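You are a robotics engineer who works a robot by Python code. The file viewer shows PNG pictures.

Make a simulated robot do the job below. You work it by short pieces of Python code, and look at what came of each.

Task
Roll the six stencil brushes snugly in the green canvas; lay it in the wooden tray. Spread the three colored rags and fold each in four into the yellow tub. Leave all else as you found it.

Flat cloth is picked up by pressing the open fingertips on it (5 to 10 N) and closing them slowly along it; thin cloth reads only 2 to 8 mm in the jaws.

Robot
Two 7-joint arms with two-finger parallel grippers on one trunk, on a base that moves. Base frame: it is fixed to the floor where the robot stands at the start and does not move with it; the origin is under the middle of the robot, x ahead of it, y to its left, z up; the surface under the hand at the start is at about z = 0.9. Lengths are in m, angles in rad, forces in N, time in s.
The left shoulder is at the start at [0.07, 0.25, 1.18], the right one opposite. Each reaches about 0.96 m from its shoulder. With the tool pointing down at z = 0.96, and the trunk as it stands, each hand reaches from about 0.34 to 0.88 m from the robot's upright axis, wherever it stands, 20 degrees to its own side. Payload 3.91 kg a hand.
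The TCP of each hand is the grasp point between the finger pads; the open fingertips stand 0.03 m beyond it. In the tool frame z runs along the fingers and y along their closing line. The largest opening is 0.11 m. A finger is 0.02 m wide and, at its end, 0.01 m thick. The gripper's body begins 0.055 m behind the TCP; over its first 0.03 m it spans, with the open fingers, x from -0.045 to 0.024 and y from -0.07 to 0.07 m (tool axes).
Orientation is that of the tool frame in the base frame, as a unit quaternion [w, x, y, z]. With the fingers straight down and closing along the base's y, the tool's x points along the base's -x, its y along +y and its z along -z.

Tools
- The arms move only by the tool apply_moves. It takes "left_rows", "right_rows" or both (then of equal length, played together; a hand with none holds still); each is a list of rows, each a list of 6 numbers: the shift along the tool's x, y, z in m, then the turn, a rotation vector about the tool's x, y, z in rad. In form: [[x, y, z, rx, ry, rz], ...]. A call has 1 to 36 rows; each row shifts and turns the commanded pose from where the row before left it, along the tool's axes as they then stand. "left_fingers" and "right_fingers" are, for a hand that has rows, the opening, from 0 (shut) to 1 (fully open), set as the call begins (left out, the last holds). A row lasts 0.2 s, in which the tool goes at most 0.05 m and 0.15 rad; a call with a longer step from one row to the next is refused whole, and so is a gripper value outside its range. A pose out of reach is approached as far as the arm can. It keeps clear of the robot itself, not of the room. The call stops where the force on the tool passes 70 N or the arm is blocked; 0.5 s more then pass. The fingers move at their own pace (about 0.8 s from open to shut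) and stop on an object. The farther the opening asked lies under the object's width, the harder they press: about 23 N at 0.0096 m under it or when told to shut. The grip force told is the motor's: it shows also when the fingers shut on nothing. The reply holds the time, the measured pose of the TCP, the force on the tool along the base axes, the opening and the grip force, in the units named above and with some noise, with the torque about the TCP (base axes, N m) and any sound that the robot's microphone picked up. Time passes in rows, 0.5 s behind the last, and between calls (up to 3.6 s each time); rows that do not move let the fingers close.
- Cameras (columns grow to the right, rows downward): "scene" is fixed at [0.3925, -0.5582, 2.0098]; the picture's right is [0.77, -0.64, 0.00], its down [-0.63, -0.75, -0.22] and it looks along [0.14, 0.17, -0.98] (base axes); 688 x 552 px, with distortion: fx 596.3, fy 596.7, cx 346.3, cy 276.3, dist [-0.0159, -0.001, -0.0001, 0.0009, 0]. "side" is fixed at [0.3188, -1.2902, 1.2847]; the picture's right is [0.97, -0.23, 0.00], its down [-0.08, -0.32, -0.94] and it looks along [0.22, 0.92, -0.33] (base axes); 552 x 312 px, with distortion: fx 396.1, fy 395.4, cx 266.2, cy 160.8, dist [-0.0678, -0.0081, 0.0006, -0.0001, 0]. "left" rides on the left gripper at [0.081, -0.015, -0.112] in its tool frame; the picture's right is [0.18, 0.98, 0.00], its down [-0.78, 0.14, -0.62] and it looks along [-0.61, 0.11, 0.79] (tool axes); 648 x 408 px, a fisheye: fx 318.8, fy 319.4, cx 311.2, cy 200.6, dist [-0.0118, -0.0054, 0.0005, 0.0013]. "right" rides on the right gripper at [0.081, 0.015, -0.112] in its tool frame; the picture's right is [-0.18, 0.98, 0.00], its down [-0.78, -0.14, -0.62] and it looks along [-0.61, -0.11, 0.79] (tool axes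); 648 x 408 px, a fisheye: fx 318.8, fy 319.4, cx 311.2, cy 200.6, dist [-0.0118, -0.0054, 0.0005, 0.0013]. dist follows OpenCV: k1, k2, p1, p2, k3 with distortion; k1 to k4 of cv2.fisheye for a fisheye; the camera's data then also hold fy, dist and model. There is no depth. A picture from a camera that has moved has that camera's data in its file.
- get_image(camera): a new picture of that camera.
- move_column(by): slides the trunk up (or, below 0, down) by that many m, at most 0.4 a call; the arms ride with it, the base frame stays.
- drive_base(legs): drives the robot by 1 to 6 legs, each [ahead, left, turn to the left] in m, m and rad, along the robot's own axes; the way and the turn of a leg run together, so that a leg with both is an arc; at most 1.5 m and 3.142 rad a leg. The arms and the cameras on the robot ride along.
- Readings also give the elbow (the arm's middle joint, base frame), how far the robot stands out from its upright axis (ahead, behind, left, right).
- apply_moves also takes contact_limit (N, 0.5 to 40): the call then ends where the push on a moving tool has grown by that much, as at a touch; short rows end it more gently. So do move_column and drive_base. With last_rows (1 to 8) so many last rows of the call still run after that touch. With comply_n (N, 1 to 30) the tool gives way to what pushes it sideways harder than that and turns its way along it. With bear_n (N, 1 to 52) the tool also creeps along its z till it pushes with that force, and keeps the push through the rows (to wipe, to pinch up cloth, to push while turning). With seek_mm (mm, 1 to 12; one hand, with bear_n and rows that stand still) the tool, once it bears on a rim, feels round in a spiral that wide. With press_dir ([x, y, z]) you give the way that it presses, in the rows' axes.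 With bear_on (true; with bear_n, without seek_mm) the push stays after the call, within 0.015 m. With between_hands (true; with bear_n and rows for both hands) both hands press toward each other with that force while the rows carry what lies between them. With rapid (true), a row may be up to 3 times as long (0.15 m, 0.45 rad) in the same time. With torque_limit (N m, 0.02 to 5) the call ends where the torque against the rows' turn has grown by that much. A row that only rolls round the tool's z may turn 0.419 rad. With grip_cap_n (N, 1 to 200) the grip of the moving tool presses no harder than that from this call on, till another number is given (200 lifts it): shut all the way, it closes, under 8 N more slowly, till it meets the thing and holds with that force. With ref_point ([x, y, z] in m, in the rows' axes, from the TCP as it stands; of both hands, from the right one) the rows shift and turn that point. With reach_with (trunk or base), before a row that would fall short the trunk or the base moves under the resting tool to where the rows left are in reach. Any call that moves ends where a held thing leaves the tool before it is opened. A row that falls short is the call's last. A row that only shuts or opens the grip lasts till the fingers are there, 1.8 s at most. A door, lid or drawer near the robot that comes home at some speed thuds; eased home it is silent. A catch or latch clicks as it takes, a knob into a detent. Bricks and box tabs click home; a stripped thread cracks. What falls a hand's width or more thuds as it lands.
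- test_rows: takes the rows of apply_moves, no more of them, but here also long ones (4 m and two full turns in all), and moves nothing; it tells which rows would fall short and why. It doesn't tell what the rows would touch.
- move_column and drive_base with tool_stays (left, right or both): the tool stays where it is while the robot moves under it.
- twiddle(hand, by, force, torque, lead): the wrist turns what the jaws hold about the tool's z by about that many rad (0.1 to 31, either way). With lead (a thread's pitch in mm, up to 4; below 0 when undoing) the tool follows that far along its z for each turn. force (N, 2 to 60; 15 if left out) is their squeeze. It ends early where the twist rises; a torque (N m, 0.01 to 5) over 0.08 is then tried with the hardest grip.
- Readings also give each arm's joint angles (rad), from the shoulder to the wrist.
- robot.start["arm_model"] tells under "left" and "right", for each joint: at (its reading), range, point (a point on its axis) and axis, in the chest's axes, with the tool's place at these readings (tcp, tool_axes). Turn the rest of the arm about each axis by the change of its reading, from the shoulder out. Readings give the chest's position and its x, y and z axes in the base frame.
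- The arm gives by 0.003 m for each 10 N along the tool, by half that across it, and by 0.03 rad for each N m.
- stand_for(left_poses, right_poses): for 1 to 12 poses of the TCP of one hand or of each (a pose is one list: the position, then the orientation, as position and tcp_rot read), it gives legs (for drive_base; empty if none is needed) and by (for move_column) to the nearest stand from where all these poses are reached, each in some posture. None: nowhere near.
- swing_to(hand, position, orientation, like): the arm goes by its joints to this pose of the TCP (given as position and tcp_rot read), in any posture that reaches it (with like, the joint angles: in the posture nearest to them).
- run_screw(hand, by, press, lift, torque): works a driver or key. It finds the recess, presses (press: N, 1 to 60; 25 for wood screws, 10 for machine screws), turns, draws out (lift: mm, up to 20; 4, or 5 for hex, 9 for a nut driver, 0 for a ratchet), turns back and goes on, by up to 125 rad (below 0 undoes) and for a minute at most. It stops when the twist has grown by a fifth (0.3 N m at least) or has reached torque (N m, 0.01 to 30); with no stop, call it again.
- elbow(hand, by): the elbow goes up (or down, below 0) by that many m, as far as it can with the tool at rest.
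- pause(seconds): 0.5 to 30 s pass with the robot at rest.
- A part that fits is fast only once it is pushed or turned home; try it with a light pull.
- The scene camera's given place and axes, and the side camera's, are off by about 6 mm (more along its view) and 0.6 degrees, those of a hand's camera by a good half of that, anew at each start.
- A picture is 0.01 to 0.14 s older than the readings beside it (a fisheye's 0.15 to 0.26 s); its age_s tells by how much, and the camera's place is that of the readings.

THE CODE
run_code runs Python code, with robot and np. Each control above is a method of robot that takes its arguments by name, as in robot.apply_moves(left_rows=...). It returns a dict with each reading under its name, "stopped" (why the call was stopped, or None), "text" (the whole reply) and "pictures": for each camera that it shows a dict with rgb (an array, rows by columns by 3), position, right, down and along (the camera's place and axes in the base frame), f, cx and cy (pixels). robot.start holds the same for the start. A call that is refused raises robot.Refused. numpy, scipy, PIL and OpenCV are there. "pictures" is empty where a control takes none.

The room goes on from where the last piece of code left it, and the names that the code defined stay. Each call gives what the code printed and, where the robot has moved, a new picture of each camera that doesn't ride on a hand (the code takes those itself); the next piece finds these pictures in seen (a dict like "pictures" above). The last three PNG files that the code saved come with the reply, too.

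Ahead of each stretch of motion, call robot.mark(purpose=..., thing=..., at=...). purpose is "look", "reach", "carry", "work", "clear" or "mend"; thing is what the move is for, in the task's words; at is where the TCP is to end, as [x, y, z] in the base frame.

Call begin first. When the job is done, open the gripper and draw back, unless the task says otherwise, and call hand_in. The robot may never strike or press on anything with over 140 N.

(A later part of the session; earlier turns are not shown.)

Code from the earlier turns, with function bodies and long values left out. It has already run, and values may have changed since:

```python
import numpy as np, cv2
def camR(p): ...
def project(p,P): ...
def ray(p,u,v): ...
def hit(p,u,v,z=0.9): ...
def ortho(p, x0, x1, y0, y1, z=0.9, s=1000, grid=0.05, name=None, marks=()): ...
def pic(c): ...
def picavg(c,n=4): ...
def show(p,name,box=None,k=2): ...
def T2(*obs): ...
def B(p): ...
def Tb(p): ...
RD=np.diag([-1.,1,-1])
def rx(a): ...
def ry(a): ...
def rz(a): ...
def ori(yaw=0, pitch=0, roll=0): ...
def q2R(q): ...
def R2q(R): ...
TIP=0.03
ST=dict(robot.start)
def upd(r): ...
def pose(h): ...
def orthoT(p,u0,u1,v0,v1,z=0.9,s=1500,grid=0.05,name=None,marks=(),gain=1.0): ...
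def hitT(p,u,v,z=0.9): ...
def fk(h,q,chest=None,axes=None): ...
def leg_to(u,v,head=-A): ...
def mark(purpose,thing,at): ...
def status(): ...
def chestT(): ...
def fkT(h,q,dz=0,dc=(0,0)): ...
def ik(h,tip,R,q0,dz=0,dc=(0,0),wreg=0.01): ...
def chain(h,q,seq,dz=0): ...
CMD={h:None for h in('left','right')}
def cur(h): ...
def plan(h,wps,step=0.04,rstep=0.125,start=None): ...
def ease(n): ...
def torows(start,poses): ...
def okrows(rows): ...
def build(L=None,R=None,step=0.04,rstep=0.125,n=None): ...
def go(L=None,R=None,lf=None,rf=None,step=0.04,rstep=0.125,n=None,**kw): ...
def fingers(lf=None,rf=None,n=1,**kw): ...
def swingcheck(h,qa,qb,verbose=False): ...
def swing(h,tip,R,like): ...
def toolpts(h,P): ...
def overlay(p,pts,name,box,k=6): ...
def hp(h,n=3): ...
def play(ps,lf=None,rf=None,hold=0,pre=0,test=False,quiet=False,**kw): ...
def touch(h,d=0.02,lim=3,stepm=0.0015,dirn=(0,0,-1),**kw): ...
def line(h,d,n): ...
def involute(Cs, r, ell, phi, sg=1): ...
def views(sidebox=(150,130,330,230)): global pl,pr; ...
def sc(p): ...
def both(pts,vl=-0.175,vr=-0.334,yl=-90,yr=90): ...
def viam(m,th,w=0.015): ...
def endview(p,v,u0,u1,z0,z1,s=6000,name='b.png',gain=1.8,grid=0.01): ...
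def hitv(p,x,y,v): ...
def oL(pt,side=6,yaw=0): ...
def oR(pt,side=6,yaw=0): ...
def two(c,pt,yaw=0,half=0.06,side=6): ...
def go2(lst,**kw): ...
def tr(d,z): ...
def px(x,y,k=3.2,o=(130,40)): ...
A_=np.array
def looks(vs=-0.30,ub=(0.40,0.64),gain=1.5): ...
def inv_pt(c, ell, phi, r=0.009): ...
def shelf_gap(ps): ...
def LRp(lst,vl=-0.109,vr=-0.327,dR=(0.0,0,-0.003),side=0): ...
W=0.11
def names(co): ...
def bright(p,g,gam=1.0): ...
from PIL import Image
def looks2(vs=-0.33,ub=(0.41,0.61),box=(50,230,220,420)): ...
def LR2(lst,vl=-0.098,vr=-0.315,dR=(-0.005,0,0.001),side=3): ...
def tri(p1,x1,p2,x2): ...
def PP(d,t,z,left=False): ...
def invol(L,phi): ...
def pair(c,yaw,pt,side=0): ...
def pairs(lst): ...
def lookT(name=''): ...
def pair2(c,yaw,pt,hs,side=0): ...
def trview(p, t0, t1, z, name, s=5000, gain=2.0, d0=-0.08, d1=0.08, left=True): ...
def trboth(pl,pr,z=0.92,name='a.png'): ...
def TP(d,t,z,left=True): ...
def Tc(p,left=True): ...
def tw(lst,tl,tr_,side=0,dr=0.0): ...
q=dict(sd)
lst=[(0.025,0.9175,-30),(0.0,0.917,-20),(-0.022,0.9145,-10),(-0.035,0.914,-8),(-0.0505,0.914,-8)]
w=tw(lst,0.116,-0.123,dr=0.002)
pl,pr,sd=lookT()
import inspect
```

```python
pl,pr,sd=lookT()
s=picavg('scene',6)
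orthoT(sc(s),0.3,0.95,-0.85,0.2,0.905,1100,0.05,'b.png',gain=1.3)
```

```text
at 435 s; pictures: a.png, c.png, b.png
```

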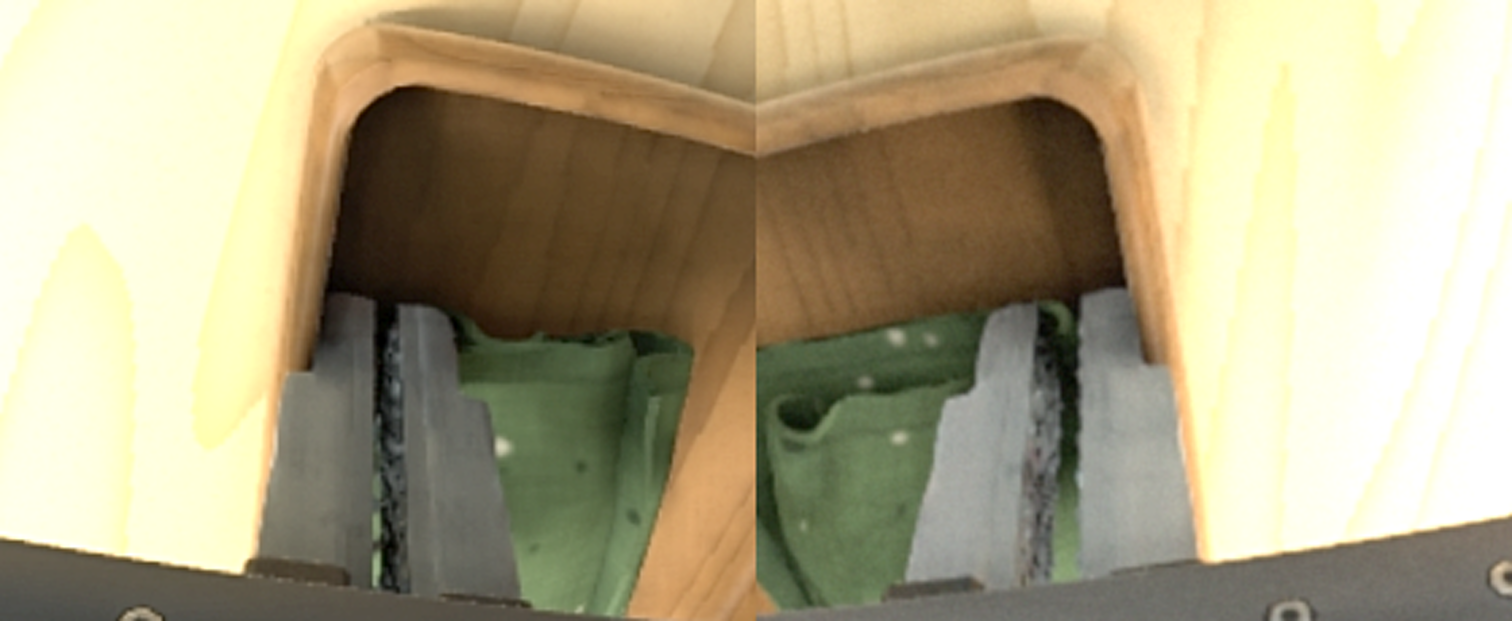

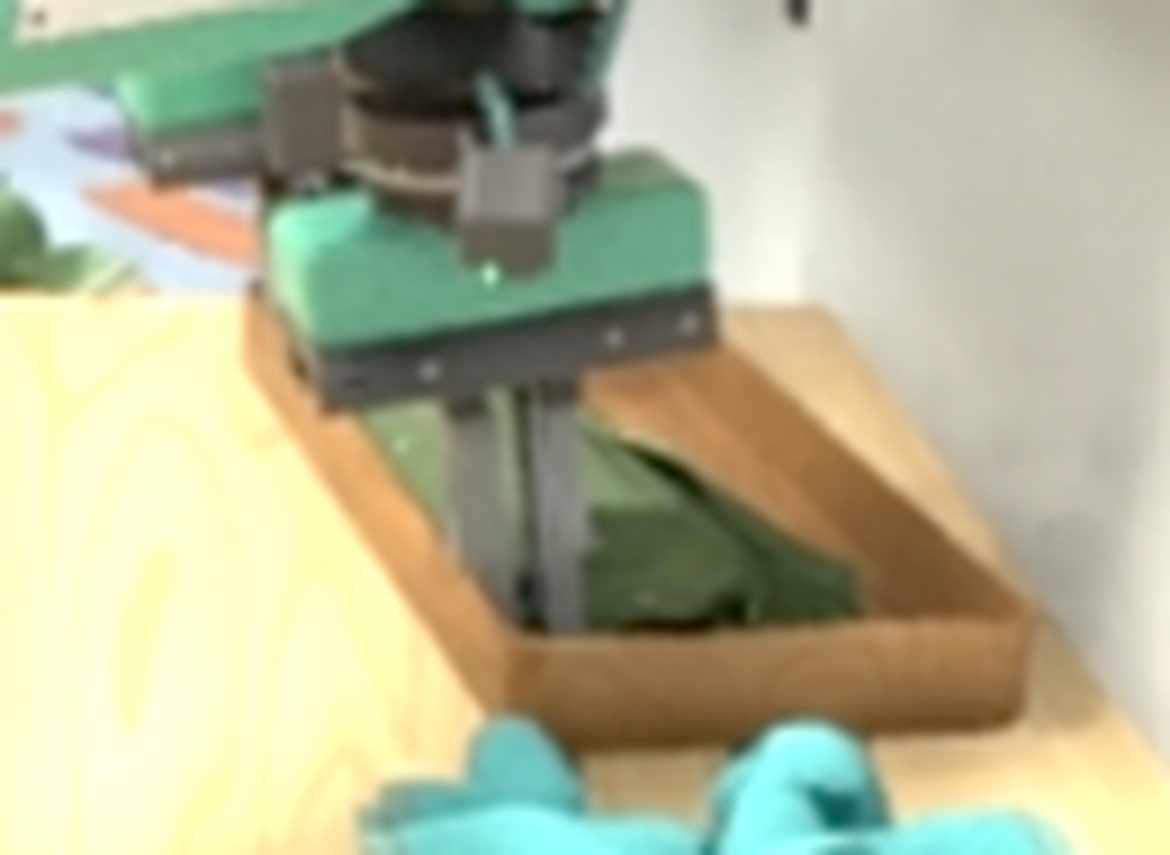

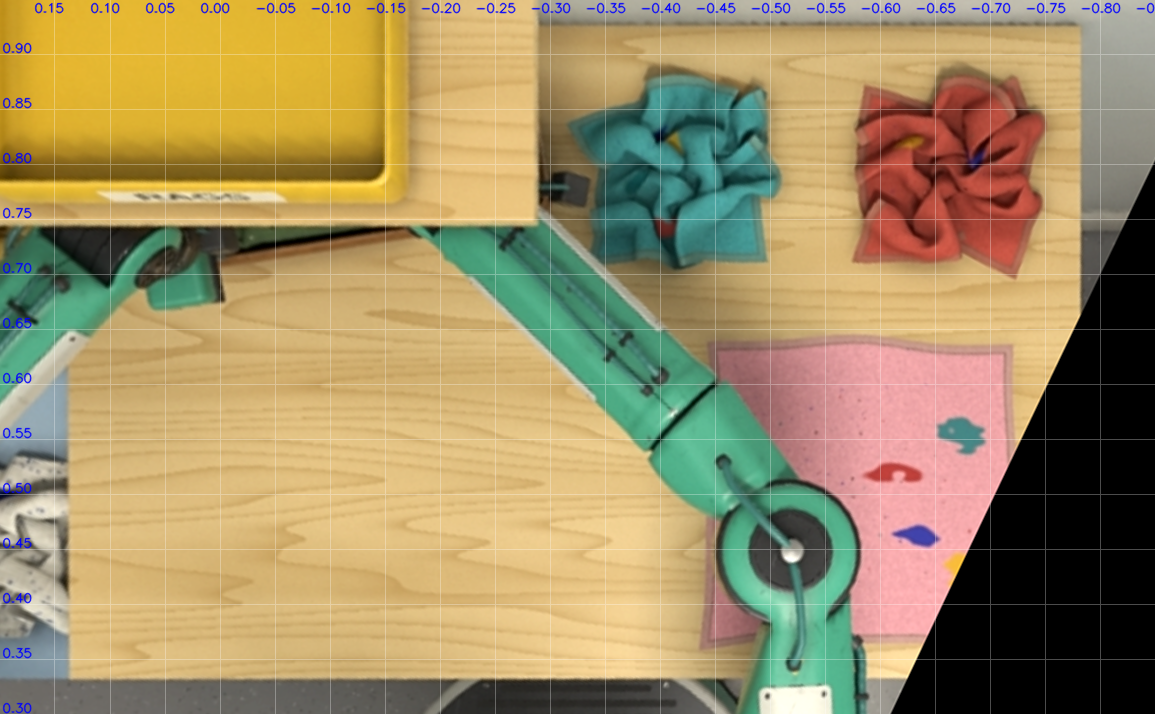

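```python
p0=robot.start['pictures']['scene']
orthoT(sc(p0),0.3,0.75,-0.47,0.16,0.905,2200,0.05,'a.png',gain=1.2)
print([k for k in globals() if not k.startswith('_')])
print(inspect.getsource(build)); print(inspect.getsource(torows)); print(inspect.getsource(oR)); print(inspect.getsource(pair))
print(RD, W, TIP)
for h in ('left','right'):
    print(h,[j['range'] for j in robot.start['arm_model'][h]['joints']] if 'joints' in robot.start['arm_model'][h] else robot.start['arm_model'][h])
```

```text
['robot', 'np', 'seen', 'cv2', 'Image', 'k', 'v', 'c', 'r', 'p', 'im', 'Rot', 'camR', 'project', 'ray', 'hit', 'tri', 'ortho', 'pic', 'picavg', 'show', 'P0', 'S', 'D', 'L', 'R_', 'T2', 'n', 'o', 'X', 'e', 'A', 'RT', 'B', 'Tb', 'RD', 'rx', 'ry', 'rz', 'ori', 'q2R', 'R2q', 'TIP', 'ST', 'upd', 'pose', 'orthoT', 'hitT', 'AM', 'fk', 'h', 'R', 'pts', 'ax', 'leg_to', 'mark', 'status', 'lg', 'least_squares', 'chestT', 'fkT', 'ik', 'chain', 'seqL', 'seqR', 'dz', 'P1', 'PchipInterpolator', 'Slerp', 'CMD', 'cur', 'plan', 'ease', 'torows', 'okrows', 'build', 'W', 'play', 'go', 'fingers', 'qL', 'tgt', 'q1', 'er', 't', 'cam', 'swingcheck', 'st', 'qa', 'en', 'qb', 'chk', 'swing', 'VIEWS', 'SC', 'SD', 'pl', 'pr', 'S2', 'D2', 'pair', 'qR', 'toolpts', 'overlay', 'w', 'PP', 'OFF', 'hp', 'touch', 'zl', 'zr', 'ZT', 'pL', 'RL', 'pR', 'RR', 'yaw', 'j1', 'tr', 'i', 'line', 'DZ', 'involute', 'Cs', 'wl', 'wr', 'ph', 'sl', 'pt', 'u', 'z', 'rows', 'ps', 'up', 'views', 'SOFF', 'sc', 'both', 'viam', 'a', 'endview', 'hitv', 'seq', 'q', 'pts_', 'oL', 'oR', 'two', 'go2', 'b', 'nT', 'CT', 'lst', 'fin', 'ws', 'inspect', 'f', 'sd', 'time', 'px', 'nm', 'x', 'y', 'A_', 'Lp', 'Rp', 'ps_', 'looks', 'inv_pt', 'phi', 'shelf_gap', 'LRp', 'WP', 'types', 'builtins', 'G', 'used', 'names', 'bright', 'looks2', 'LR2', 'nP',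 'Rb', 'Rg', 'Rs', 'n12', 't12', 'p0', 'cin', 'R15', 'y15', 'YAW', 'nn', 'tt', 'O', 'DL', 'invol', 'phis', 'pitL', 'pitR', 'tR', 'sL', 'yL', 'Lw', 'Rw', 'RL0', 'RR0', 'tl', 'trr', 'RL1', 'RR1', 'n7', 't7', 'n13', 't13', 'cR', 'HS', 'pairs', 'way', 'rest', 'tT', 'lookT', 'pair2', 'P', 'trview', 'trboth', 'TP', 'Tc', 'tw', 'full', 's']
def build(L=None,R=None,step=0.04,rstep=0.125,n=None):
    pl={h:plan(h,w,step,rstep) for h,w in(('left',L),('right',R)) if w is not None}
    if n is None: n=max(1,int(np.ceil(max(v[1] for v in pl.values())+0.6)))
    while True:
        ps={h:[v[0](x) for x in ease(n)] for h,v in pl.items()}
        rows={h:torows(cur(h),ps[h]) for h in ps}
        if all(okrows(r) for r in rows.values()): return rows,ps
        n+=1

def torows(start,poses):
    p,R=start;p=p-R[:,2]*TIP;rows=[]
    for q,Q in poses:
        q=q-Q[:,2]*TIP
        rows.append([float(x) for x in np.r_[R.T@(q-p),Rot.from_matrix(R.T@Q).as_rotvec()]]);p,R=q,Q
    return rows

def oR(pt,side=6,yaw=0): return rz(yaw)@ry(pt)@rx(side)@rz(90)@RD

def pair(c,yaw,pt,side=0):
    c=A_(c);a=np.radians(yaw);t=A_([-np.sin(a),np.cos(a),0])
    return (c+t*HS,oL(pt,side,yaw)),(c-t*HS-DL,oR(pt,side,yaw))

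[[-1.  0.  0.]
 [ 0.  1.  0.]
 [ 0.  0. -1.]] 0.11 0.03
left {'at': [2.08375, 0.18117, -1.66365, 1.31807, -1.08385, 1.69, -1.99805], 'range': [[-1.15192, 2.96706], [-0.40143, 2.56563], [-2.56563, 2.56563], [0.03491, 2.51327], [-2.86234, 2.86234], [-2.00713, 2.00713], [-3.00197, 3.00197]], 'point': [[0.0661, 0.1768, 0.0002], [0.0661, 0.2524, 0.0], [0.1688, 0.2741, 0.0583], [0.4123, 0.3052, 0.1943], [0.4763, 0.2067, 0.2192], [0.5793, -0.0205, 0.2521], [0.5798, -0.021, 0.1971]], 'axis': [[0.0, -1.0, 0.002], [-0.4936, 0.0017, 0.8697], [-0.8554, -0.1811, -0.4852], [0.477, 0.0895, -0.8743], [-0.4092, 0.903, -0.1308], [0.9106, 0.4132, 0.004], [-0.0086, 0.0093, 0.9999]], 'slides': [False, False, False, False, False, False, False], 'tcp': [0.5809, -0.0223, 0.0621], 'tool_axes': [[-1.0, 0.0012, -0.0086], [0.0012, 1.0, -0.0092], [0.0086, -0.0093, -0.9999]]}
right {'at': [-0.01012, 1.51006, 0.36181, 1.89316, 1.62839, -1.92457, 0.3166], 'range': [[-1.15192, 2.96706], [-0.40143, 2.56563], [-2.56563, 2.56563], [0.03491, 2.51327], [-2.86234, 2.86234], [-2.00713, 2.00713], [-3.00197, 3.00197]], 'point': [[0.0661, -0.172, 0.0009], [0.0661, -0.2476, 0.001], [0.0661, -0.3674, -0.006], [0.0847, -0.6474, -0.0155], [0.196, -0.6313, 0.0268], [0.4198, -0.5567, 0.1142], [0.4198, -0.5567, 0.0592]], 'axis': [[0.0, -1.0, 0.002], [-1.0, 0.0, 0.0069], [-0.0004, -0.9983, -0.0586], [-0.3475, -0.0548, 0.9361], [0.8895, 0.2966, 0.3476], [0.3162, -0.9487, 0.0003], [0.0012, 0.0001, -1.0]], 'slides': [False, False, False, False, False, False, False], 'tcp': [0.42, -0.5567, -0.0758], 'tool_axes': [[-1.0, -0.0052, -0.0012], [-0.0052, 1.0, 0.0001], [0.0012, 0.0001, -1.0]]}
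at 435 s; pictures: a.png
```

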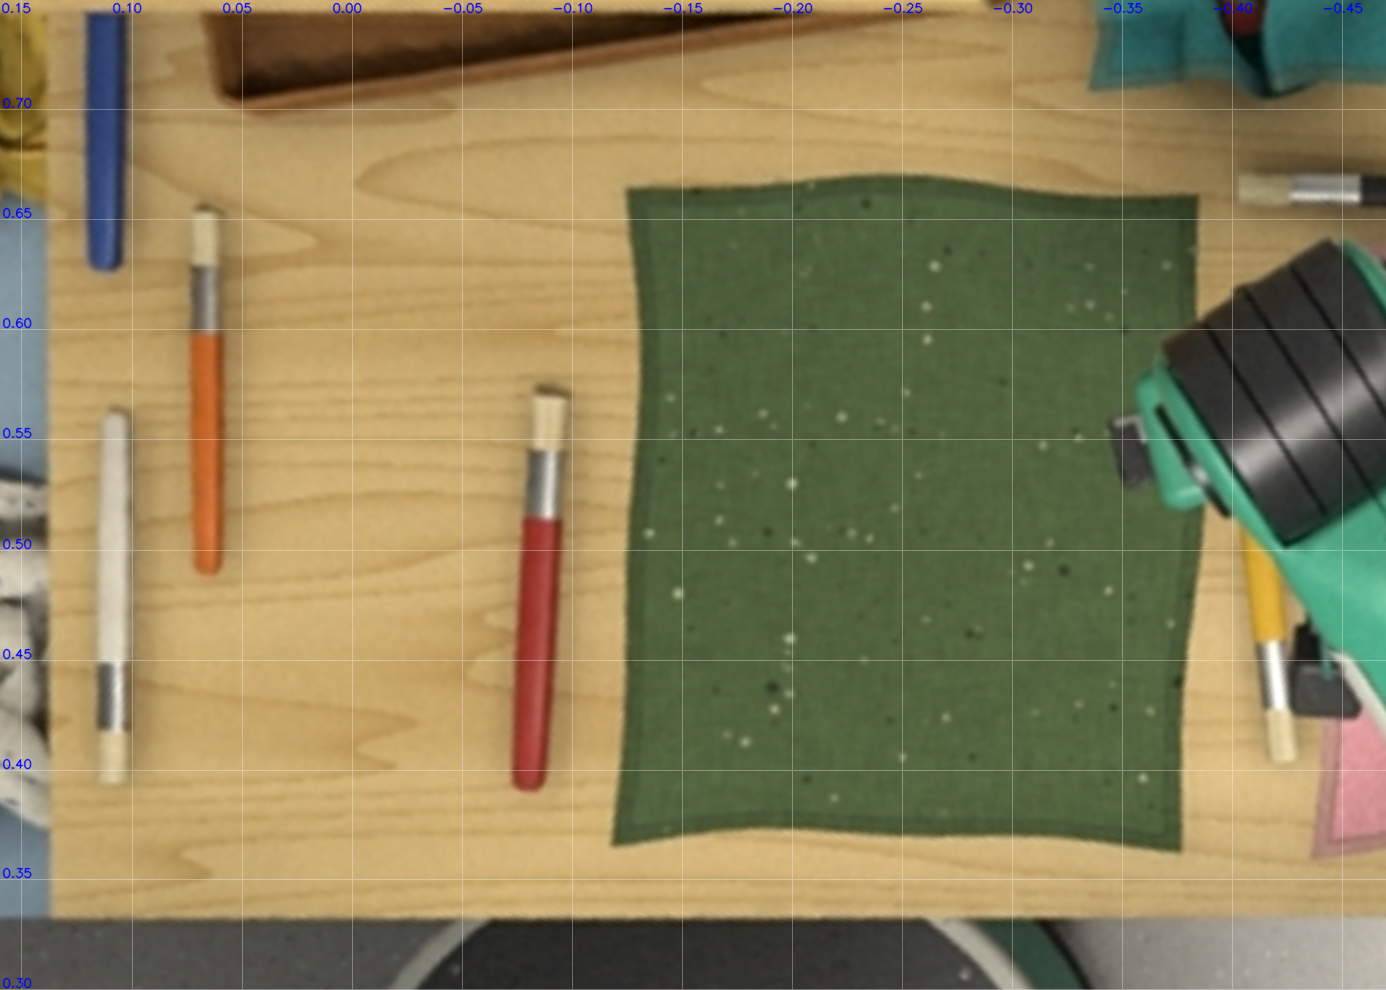

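```python
print(Tb(robot.start['pictures']['scene']['position']), Tb(robot.start['pictures']['side']['position']))
print([k for k in ST])
```

```text
[ 0.51976007 -0.44214586  2.0098    ] [ 0.63168575 -1.16928294  1.2847    ]
['stopped', 'text', 'time', 'left_position', 'left_tcp_rot', 'left_wrist_force', 'left_ft_torque', 'left_grip_width', 'left_gripper_force', 'left_joint angles', 'left_elbow', 'right_position', 'right_tcp_rot', 'right_wrist_force', 'right_ft_torque', 'right_grip_width', 'right_gripper_force', 'right_joint angles', 'right_elbow', 'trunk travel left (down, up)', 'robot x, y, heading', 'stands out', 'chest position', 'chest axes', 'pictures', 'arm_model', "left joints allow a turn about the tool's z of", "right joints allow a turn about the tool's z of", 'stopped in row 6 (left hand)', 'stopped in row 9 (right hand)', 'left_mean force', 'right_mean force', 'stopped in row 5 (left hand)', 'stopped in row 13 (left hand)', 'left hand out of reach, approached as far as the arm can', 'stopped in row 7 (right hand)', 'stopped in row 8 (right hand)']
at 435 s; pictures: none, as the robot has not moved
```

```python
status()
HS=0.118
way=[(tr(0.015,0.914),9,-8),(tr(0.0,0.945),9,-30),(tr(-0.02,0.97),9,-40),(tr(-0.05,1.013),9,-48),(tr(-0.125,1.013),12,-48),
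     ((0.60,-0.15,1.012),25,-39),((0.54,-0.17,1.0),50,-27),((0.505,-0.17,0.985),75,-15),((0.50,-0.16,0.965),88,-10),((0.50,-0.10,0.912),88,-8)]
for sd_ in (0,):
    P=[pair(c,y,p,sd_) for c,y,p in way]
    print('left');qL=chain('left',A_(ST['left_joint angles']),[(str(i),p[0][0],p[0][1]) for i,p in enumerate(P)])
    print('right');qR=chain('right',A_(ST['right_joint angles']),[(str(i),p[1][0],p[1][1]) for i,p in enumerate(P)])
    print(shelf_gap([p[0] for p in P]),shelf_gap([p[1] for p in P]))
    print([p[0][0].round(3) for p in P][-1],[p[1][0].round(3) for p in P][-1])
print('wrap L');chain('left',qL,[(n,p,oL(pt,0,90)) for n,p,pt in [('pinch',(0.5,-0.07,0.903),8),('up',(0.5,-0.10,1.0),25),('unroll',(0.5,-0.2,1.07),35),('sling',(0.5,-0.22,1.06),45),('out',(0.5,-0.15,1.04),50),('over',(0.5,-0.28,1.04),10),('down',(0.5,-0.35,0.915),-20),('grip',(0.5,-0.26,0.905),0)]])
print('wrap R');chain('right',qR,[(n,p,oR(pt,0,90)) for n,p,pt in [('wait',(0.5,-0.42,1.0),-10),('pinch',(0.5,-0.35,0.905),-5),('sling',(0.5,-0.28,0.98),-40),('lay',(0.5,-0.24,0.94),-15),('away',(0.5,-0.5,1.02),-30)]])
print('wrap R flipped');chain('right',qR,[(n,p,oL(pt,0,90)) for n,p,pt in [('wait',(0.5,-0.42,1.0),-10),('pinch',(0.5,-0.35,0.905),-5),('sling',(0.5,-0.28,0.98),-40),('lay',(0.5,-0.24,0.94),-15),('away',(0.5,-0.5,1.02),-30)]])
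```

```text
left tip [ 0.7274 -0.0065  0.9139] z [ 0.14  0.02 -0.99] y [0.98 0.15 0.14] F [ 0.4 -0.1  1.3] w 0.0029 gf 23.6 elb [0.4  0.21 1.18] q [ 1.58  0.61 -1.7   1.31  1.5  -1.35 -0.7 ]
right tip [ 0.764  -0.2421  0.9116] z [ 0.13  0.02 -0.99] y [-0.98 -0.15 -0.14] F [0.8 0.  0.8] w 0.0067 gf 7.5 elb [ 0.46 -0.5   1.15] q [ 1.49  0.04 -1.54  0.84  1.4  -1.43 -0.92]
base [-0.008 -0.258] 0.0 chest z 1.1792 t 434.8 stopped None
left
0            [ 1.55  0.46 -1.68  0.95  1.54 -1.36 -0.91] 0.0 0.0 elb [0.43 0.16 1.17]
1            [ 1.57  0.66 -1.68  1.42  1.14 -1.16 -0.54] 0.0 0.0 elb [0.39 0.23 1.18]
2            [ 1.58  0.73 -1.69  1.62  0.92 -1.15 -0.35] 0.0 0.0 elb [0.37 0.25 1.18]
3            [ 1.61  0.8  -1.67  1.81  0.77 -1.22 -0.23] 0.0 0.0 elb [0.35 0.27 1.19]
4            [ 1.62  0.85 -1.68  2.06  0.72 -1.4  -0.05] 0.0 0.0 elb [0.34 0.29 1.19]
5            [ 1.64  0.77 -1.63  2.22  0.95 -1.73  0.27] 0.0 0.0 elb [0.36 0.26 1.2 ]
6            [ 1.61  0.58 -1.55  2.26  1.34 -1.97  0.92] 0.0 0.0 elb [0.4  0.2  1.19]
7            [ 1.54  0.5  -1.48  2.25  1.57 -1.91  1.47] 0.0 0.0 elb [0.42 0.17 1.17]
8            [ 1.48  0.5  -1.47  2.24  1.56 -1.84  1.69] 0.0 0.0 elb [0.42 0.17 1.15]
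9            [ 1.39  0.71 -1.54  2.31  1.41 -1.74  1.56] 0.0 0.0 elb [0.37 0.24 1.12]
right
0            [ 1.5  -0.3  -1.48  0.1   1.42 -1.34 -1.31] 0.006 0.034 elb [ 0.44 -0.37  1.15]
1            [ 1.47  0.11 -1.52  1.02  1.09 -1.18 -0.74] 0.0 0.0 elb [ 0.46 -0.53  1.14]
2            [ 1.48  0.21 -1.53  1.28  0.89 -1.15 -0.53] 0.0 0.0 elb [ 0.45 -0.57  1.14]
3            [ 1.5   0.3  -1.53  1.5   0.74 -1.2  -0.38] 0.0 0.0 elb [ 0.45 -0.6   1.15]
4            [ 1.49  0.4  -1.53  1.76  0.71 -1.28 -0.3 ] 0.0 0.0 elb [ 0.44 -0.64  1.15]
5            [ 1.52  0.49 -1.5   1.85  0.97 -1.22 -0.56] 0.0 0.0 elb [ 0.42 -0.67  1.16]
6            [ 1.5   0.47 -1.44  1.72  1.34 -1.24 -1.18] 0.0 0.0 elb [ 0.43 -0.66  1.16]
7            [ 1.51  0.28 -1.45  1.48  1.53 -1.41 -1.67] 0.0 0.0 elb [ 0.45 -0.59  1.16]
8            [ 1.51  0.14 -1.48  1.34  1.55 -1.47 -1.91] 0.0 0.0 elb [ 0.46 -0.54  1.16]
9            [ 1.46 -0.03 -1.54  1.16  1.5  -1.42 -1.92] 0.0 0.0 elb [ 0.46 -0.47  1.14]
[0.075 0.073 0.096 0.128 0.203 0.261 0.3   0.309 0.305 0.314] [0.078 0.074 0.079 0.098 0.159 0.166 0.123 0.085 0.077 0.107]
[ 0.382 -0.096  0.912] [ 0.615 -0.104  0.909]
wrap L
pinch        [ 1.33  0.86 -1.44  2.01  1.47 -1.47  1.13] 0.0 0.0 elb [0.33 0.29 1.11]
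up           [ 1.37  0.92 -1.26  2.03  1.73 -1.37  1.08] 0.0 0.0 elb [0.31 0.3  1.13]
unroll       [ 1.43  0.74 -1.2   2.    1.79 -1.29  1.24] 0.0 0.0 elb [0.36 0.25 1.14]
sling        [ 1.32  0.76 -1.16  2.01  1.79 -1.13  1.18] 0.0 0.0 elb [0.35 0.26 1.11]
out          [ 1.19  0.95 -1.09  2.03  1.92 -1.08  0.94] 0.0 0.0 elb [0.29 0.31 1.09]
over         [ 1.61  0.36 -1.42  1.81  1.67 -1.56  1.46] 0.0 0.0 elb [0.44 0.12 1.2 ]
down         [ 1.57 -0.1  -1.72  1.41  1.56 -1.78  1.5 ] 0.0 0.0 elb [ 0.46 -0.06  1.17]
grip         [ 1.49  0.32 -1.62  1.79  1.48 -1.52  1.47] 0.0 0.0 elb [0.44 0.11 1.15]
wrap R
wait         [ 1.53  0.85 -1.41  2.02  1.67 -1.53 -1.96] 0.0 0.0 elb [ 0.34 -0.79  1.17]
pinch        [ 1.42  0.63 -1.54  1.96  1.46 -1.47 -1.81] 0.0 0.0 elb [ 0.39 -0.72  1.13]
sling        [ 1.27  0.74 -1.29  2.01  1.65 -1.07 -1.96] 0.0 0.0 elb [ 0.36 -0.76  1.09]
lay          [ 1.44  0.45 -1.48  1.88  1.5  -1.37 -1.72] 0.0 0.0 elb [ 0.43 -0.66  1.13]
away         [ 1.39  1.16 -1.26  1.99  1.92 -1.34 -2.34] 0.0 0.0 elb [ 0.24 -0.86  1.15]
wrap R flipped
wait         [ 1.66  0.85 -1.58  2.02  1.72 -1.44  1.17] 0.0 0.0 elb [ 0.34 -0.79  1.21]
pinch        [ 1.54  0.63 -1.69  1.96  1.52 -1.37  1.34] 0.0 0.0 elb [ 0.4  -0.72  1.17]
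sling        [ 1.4   0.76 -1.44  2.01  1.71 -0.97  1.17] 0.0 0.0 elb [ 0.36 -0.76  1.13]
lay          [ 1.55  0.45 -1.62  1.88  1.57 -1.26  1.43] 0.0 0.0 elb [ 0.43 -0.66  1.17]
away         [ 1.53  1.18 -1.43  1.99  1.96 -1.28  0.78] 0.0 0.0 elb [ 0.23 -0.87  1.18]
at 435 s; pictures: none, as the robot has not moved
```

```python
print(ST['stands out'], ST['robot x, y, heading'], ST['chest position'])
print(robot.start['text'][:3000])
sd=picavg('side',6); s=picavg('scene',4)
show(bright(sd,1.2,0.8),'a.png',None,2.6)
show(bright(s,1.1,0.8),'b.png',None,2)
```

```text
[0.82, 0.29, 0.54, 0.32] [-0.0728, -0.2478, -0.253] [-0.0699, -0.2468, 1.1792]
time: 0.0
left_position: [0.5892, -0.0272, 1.2374]
left_tcp_rot: [0.001, 0.001, 1.0, -0.003]
left_wrist_force: [0.0, 0.0, 0.0]
left_ft_torque: [0.0, 0.0, 0.0]
left_grip_width: 0.1101
left_gripper_force: 0.1
left_joint angles: [2.084, 0.182, -1.663, 1.318, -1.084, 1.689, -1.998]
left_elbow: [0.4168, 0.302, 1.3731]
right_position: [0.4274, -0.5609, 1.0988]
right_tcp_rot: [-0.003, -0.003, 1.0, 0.002]
right_wrist_force: [0.0, 0.0, 0.0]
right_ft_torque: [0.0, 0.0, 0.0]
right_grip_width: 0.1101
right_gripper_force: 0.0
right_joint angles: [-0.01, 1.51, 0.361, 1.894, 1.628, -1.925, 0.316]
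right_elbow: [0.0888, -0.65, 1.1629]
trunk travel left (down, up): [-0.615, 0.325]
robot x, y, heading: [0.0047, 0.0027, 0.003]
stands out: [0.64, 0.29, 0.37, 0.72]
chest position: [0.0037, -0.0023, 1.1798]
chest axes: [[1.0, 0.0001, -0.0033], [-0.0001, 1.0, 0.002], [0.0033, -0.002, 1.0]]
at 435 s; pictures: a.png, b.png
```

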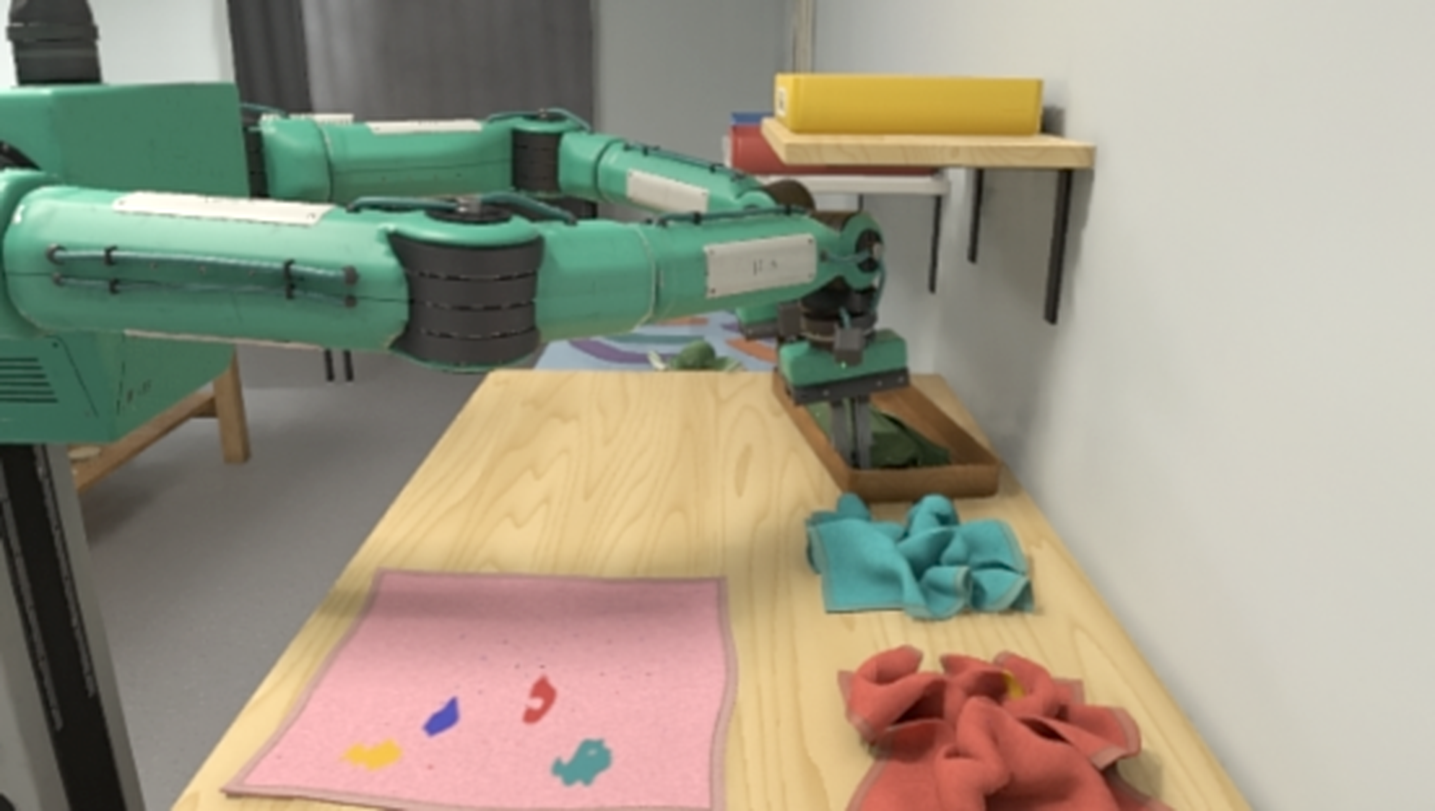

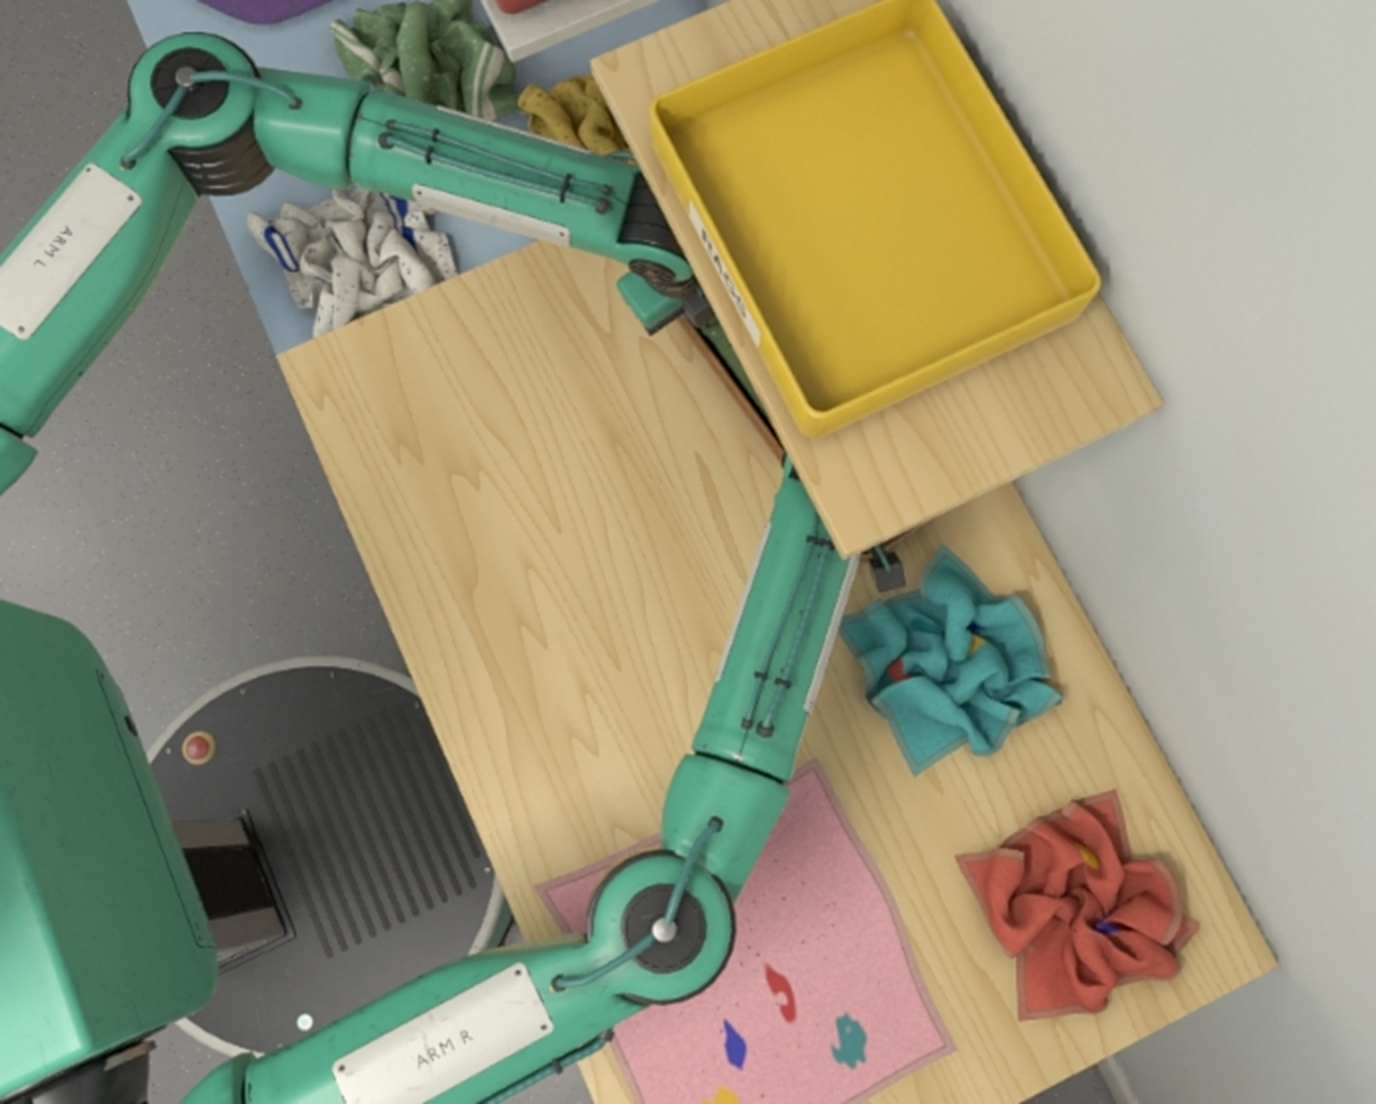

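```python
CMD['left']=CMD['right']=None
print(Tc(pose('left')[0]),Tc(pose('right')[0],False))
kw=dict(L=[(TP(-0.044,0.116,0.920),oL(-11,0,9)),(TP(-0.032,0.116,0.936),oL(-22,0,9)),(TP(0.004,0.116,0.940),oL(-25,0,9))],
        R=[(TP(-0.042,-0.123,0.920,False),oR(-11,0,9)),(TP(-0.030,-0.122,0.936,False),oR(-22,0,9)),(TP(0.012,-0.120,0.940,False),oR(-25,0,9))])
print(shelf_gap(kw['L']),shelf_gap(kw['R']))
mark('clear','green canvas roll',TP(0.004,0.116,0.967))
go(**kw,lf=0.012,rf=0.014,step=0.012,pre=1)
pl,pr,sd=lookT()
trboth(pl,pr,0.915,'b.png')
```

```text
[-0.05062994  0.11584232  0.9138948 ] [-0.04834529 -0.12303798  0.91457669]
[0.071 0.07  0.068] [0.074 0.07  0.071]
left tip [0.7818 0.002  0.9387] err [ 0.5 -0.2 -1.3] [ 0.1 -0.2  0.1] F [-0.4 -0.   0.6] w 0.0118 gf 0.0
right tip [ 0.8232 -0.2302  0.9362] err [ 0.  -0.5 -0.8] [-0.2 -0.2 -0.1] F [ 0.1 -1.  -0.1] w 0.0138 gf 0.1
at 437 s; pictures: scene, side, a.png, c.png, b.png
```

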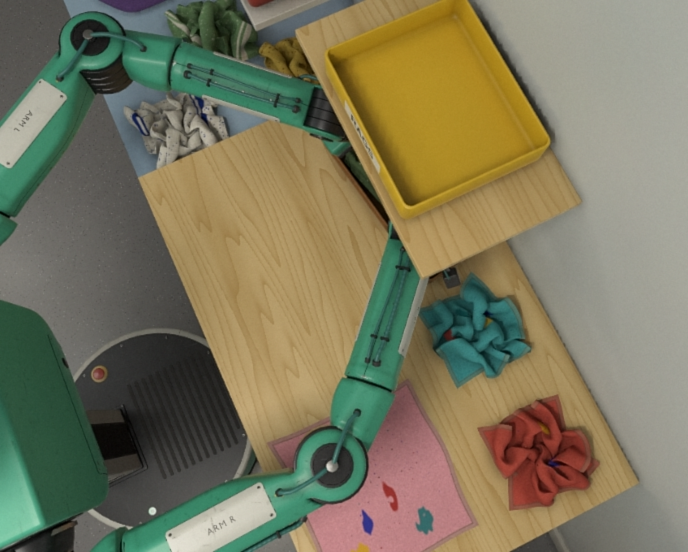

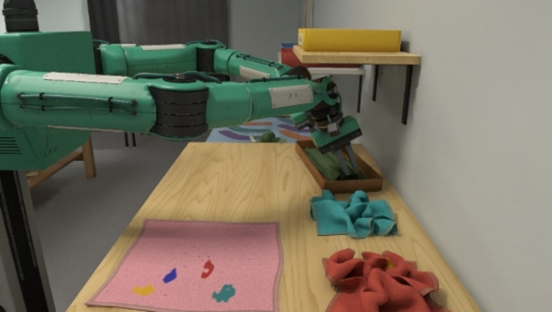

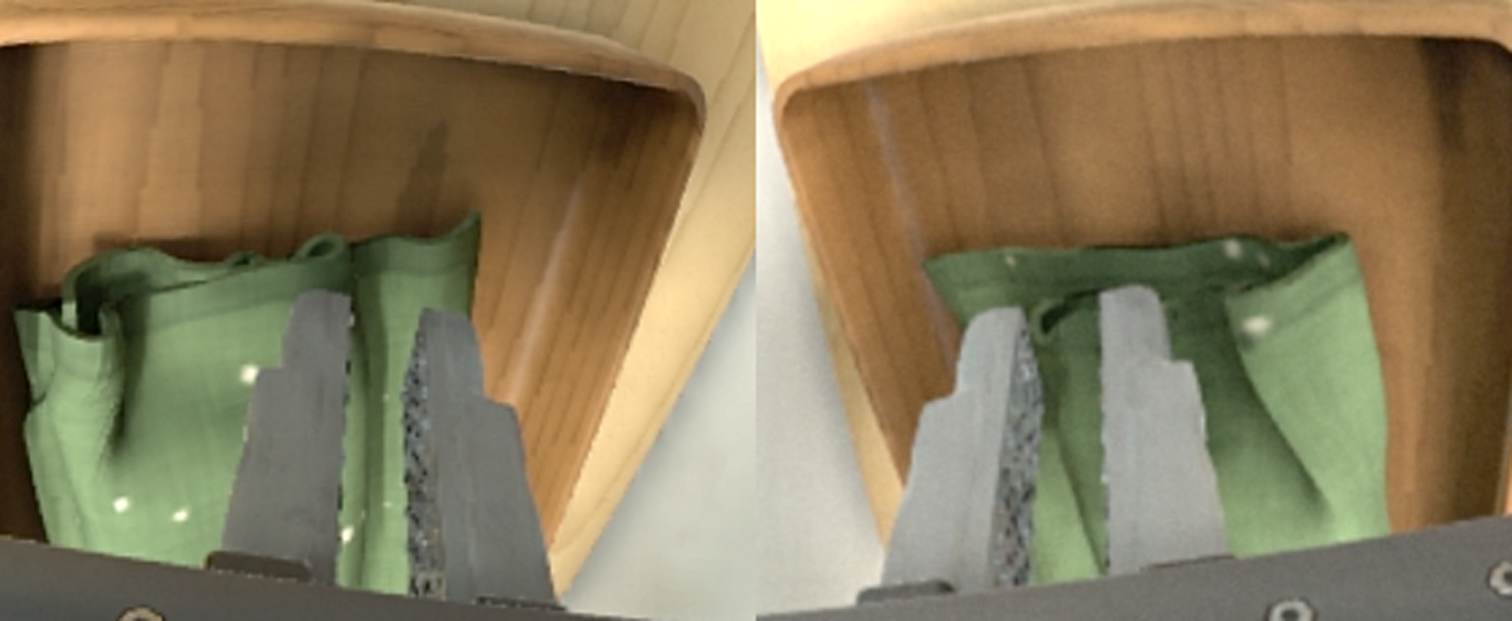

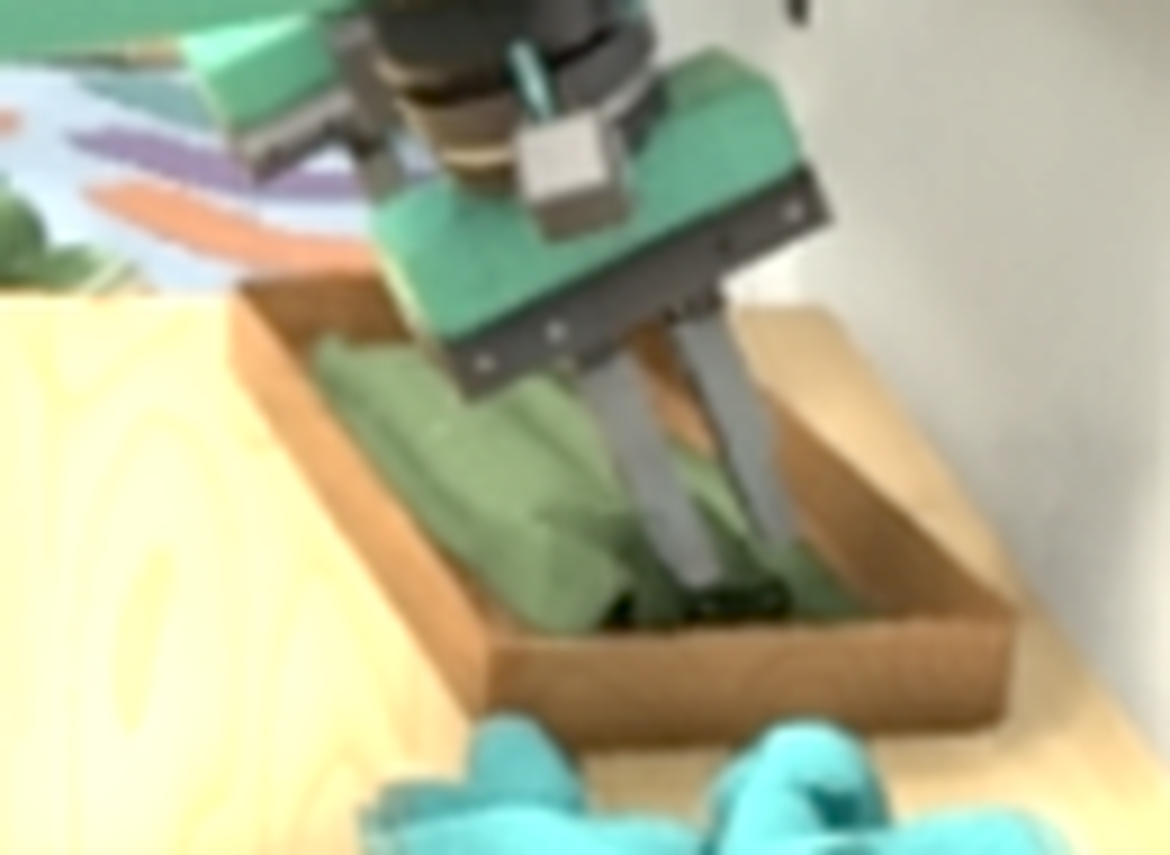

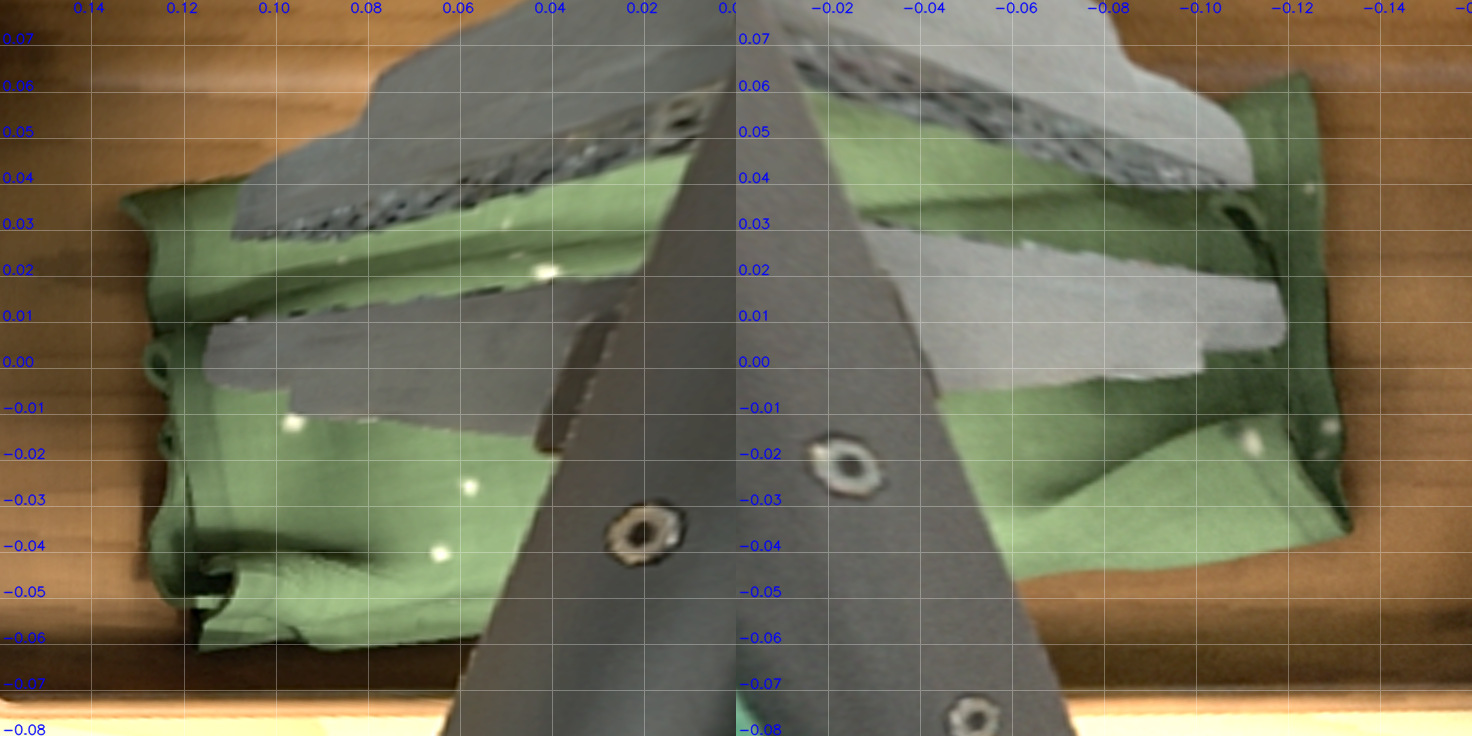

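```python
mark('reach','green canvas roll (far side, both ends)',TP(0.0095,0.114,0.942))
r=upd(robot.drive_base(legs=[[0.031,0.056,0.157]],tool_stays='both'))
print(r['stopped']); status()
CMD['left']=CMD['right']=None
kw=dict(L=[(TP(0.008,0.114,0.930),oL(-12,0,9)),(TP(0.0095,0.114,0.919),oL(4,0,9))],
        R=[(TP(0.021,-0.110,0.930,False),oR(-12,0,9)),(TP(0.024,-0.108,0.919,False),oR(4,0,9))])
print(shelf_gap(kw['L']),shelf_gap(kw['R']))
go(**kw,test=True)
```

```text
None
left tip [ 0.7823 -0.0031  0.9396] z [ 0.42  0.07 -0.9 ] y [0.89 0.14 0.43] F [-0.2  0.1  0.2] w 0.0118 gf 0.1 elb [0.41 0.23 1.18] q [ 1.58  0.33 -1.7   1.26  1.24 -1.21 -0.54]
right tip [ 0.8232 -0.2357  0.9376] z [ 0.42  0.06 -0.9 ] y [-0.89 -0.14 -0.43] F [ 0.4 -0.8  0. ] w 0.0138 gf 0.1 elb [ 0.51 -0.55  1.16] q [ 1.51  0.49 -1.57  1.32  1.18 -1.24 -0.67]
base [ 0.013 -0.202] 9.0 chest z 1.1797 t 439.4 stopped None
[0.062 0.069] [0.065 0.072]
every row is in reach
at 439 s; pictures: scene, side
```

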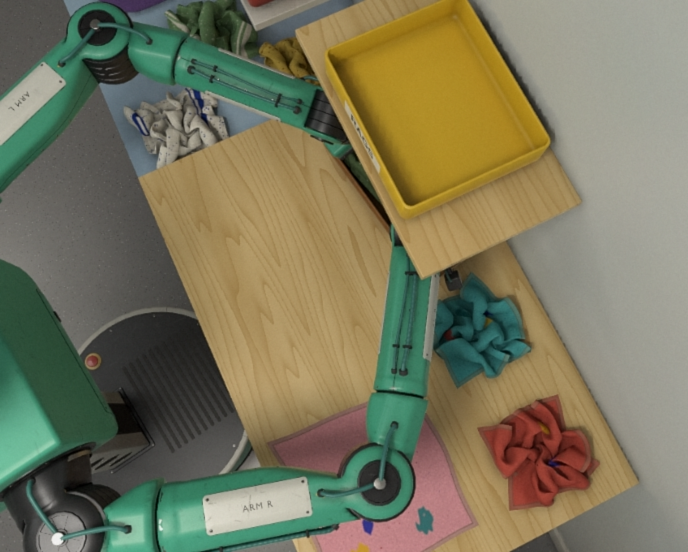

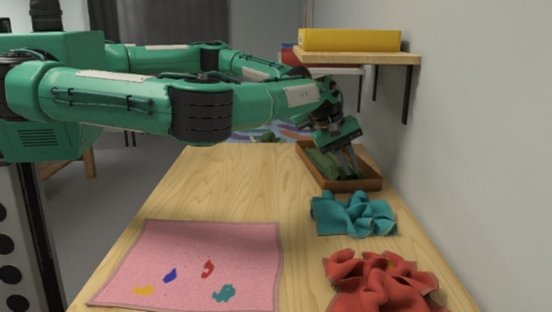

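```python
kw=dict(L=[(TP(0.008,0.114,0.927),oL(-15,0,9)),(TP(0.0095,0.114,0.918),oL(4,0,9))],
        R=[(TP(0.021,-0.110,0.928,False),oR(-15,0,9)),(TP(0.024,-0.108,0.918,False),oR(4,0,9))])
go(**kw,lf=0.051,rf=0.044,step=0.01,rstep=0.09)
pl,pr,sd=lookT()
trboth(pl,pr,0.915,'b.png')
```

```text
left tip [0.787  0.0025 0.9174] err [-0.1  1.4 -0.6] [-0.1 -0.2 -0. ] F [-0.1 -0.3  0.4] w 0.0509 gf 0.0
right tip [ 0.8327 -0.2148  0.9149] err [-0.4  1.1 -0.1] [-0.  -0.1  0.1] F [-0.3  0.   0.5] w 0.0437 gf 0.0
at 442 s; pictures: scene, side, a.png, c.png, b.png
```

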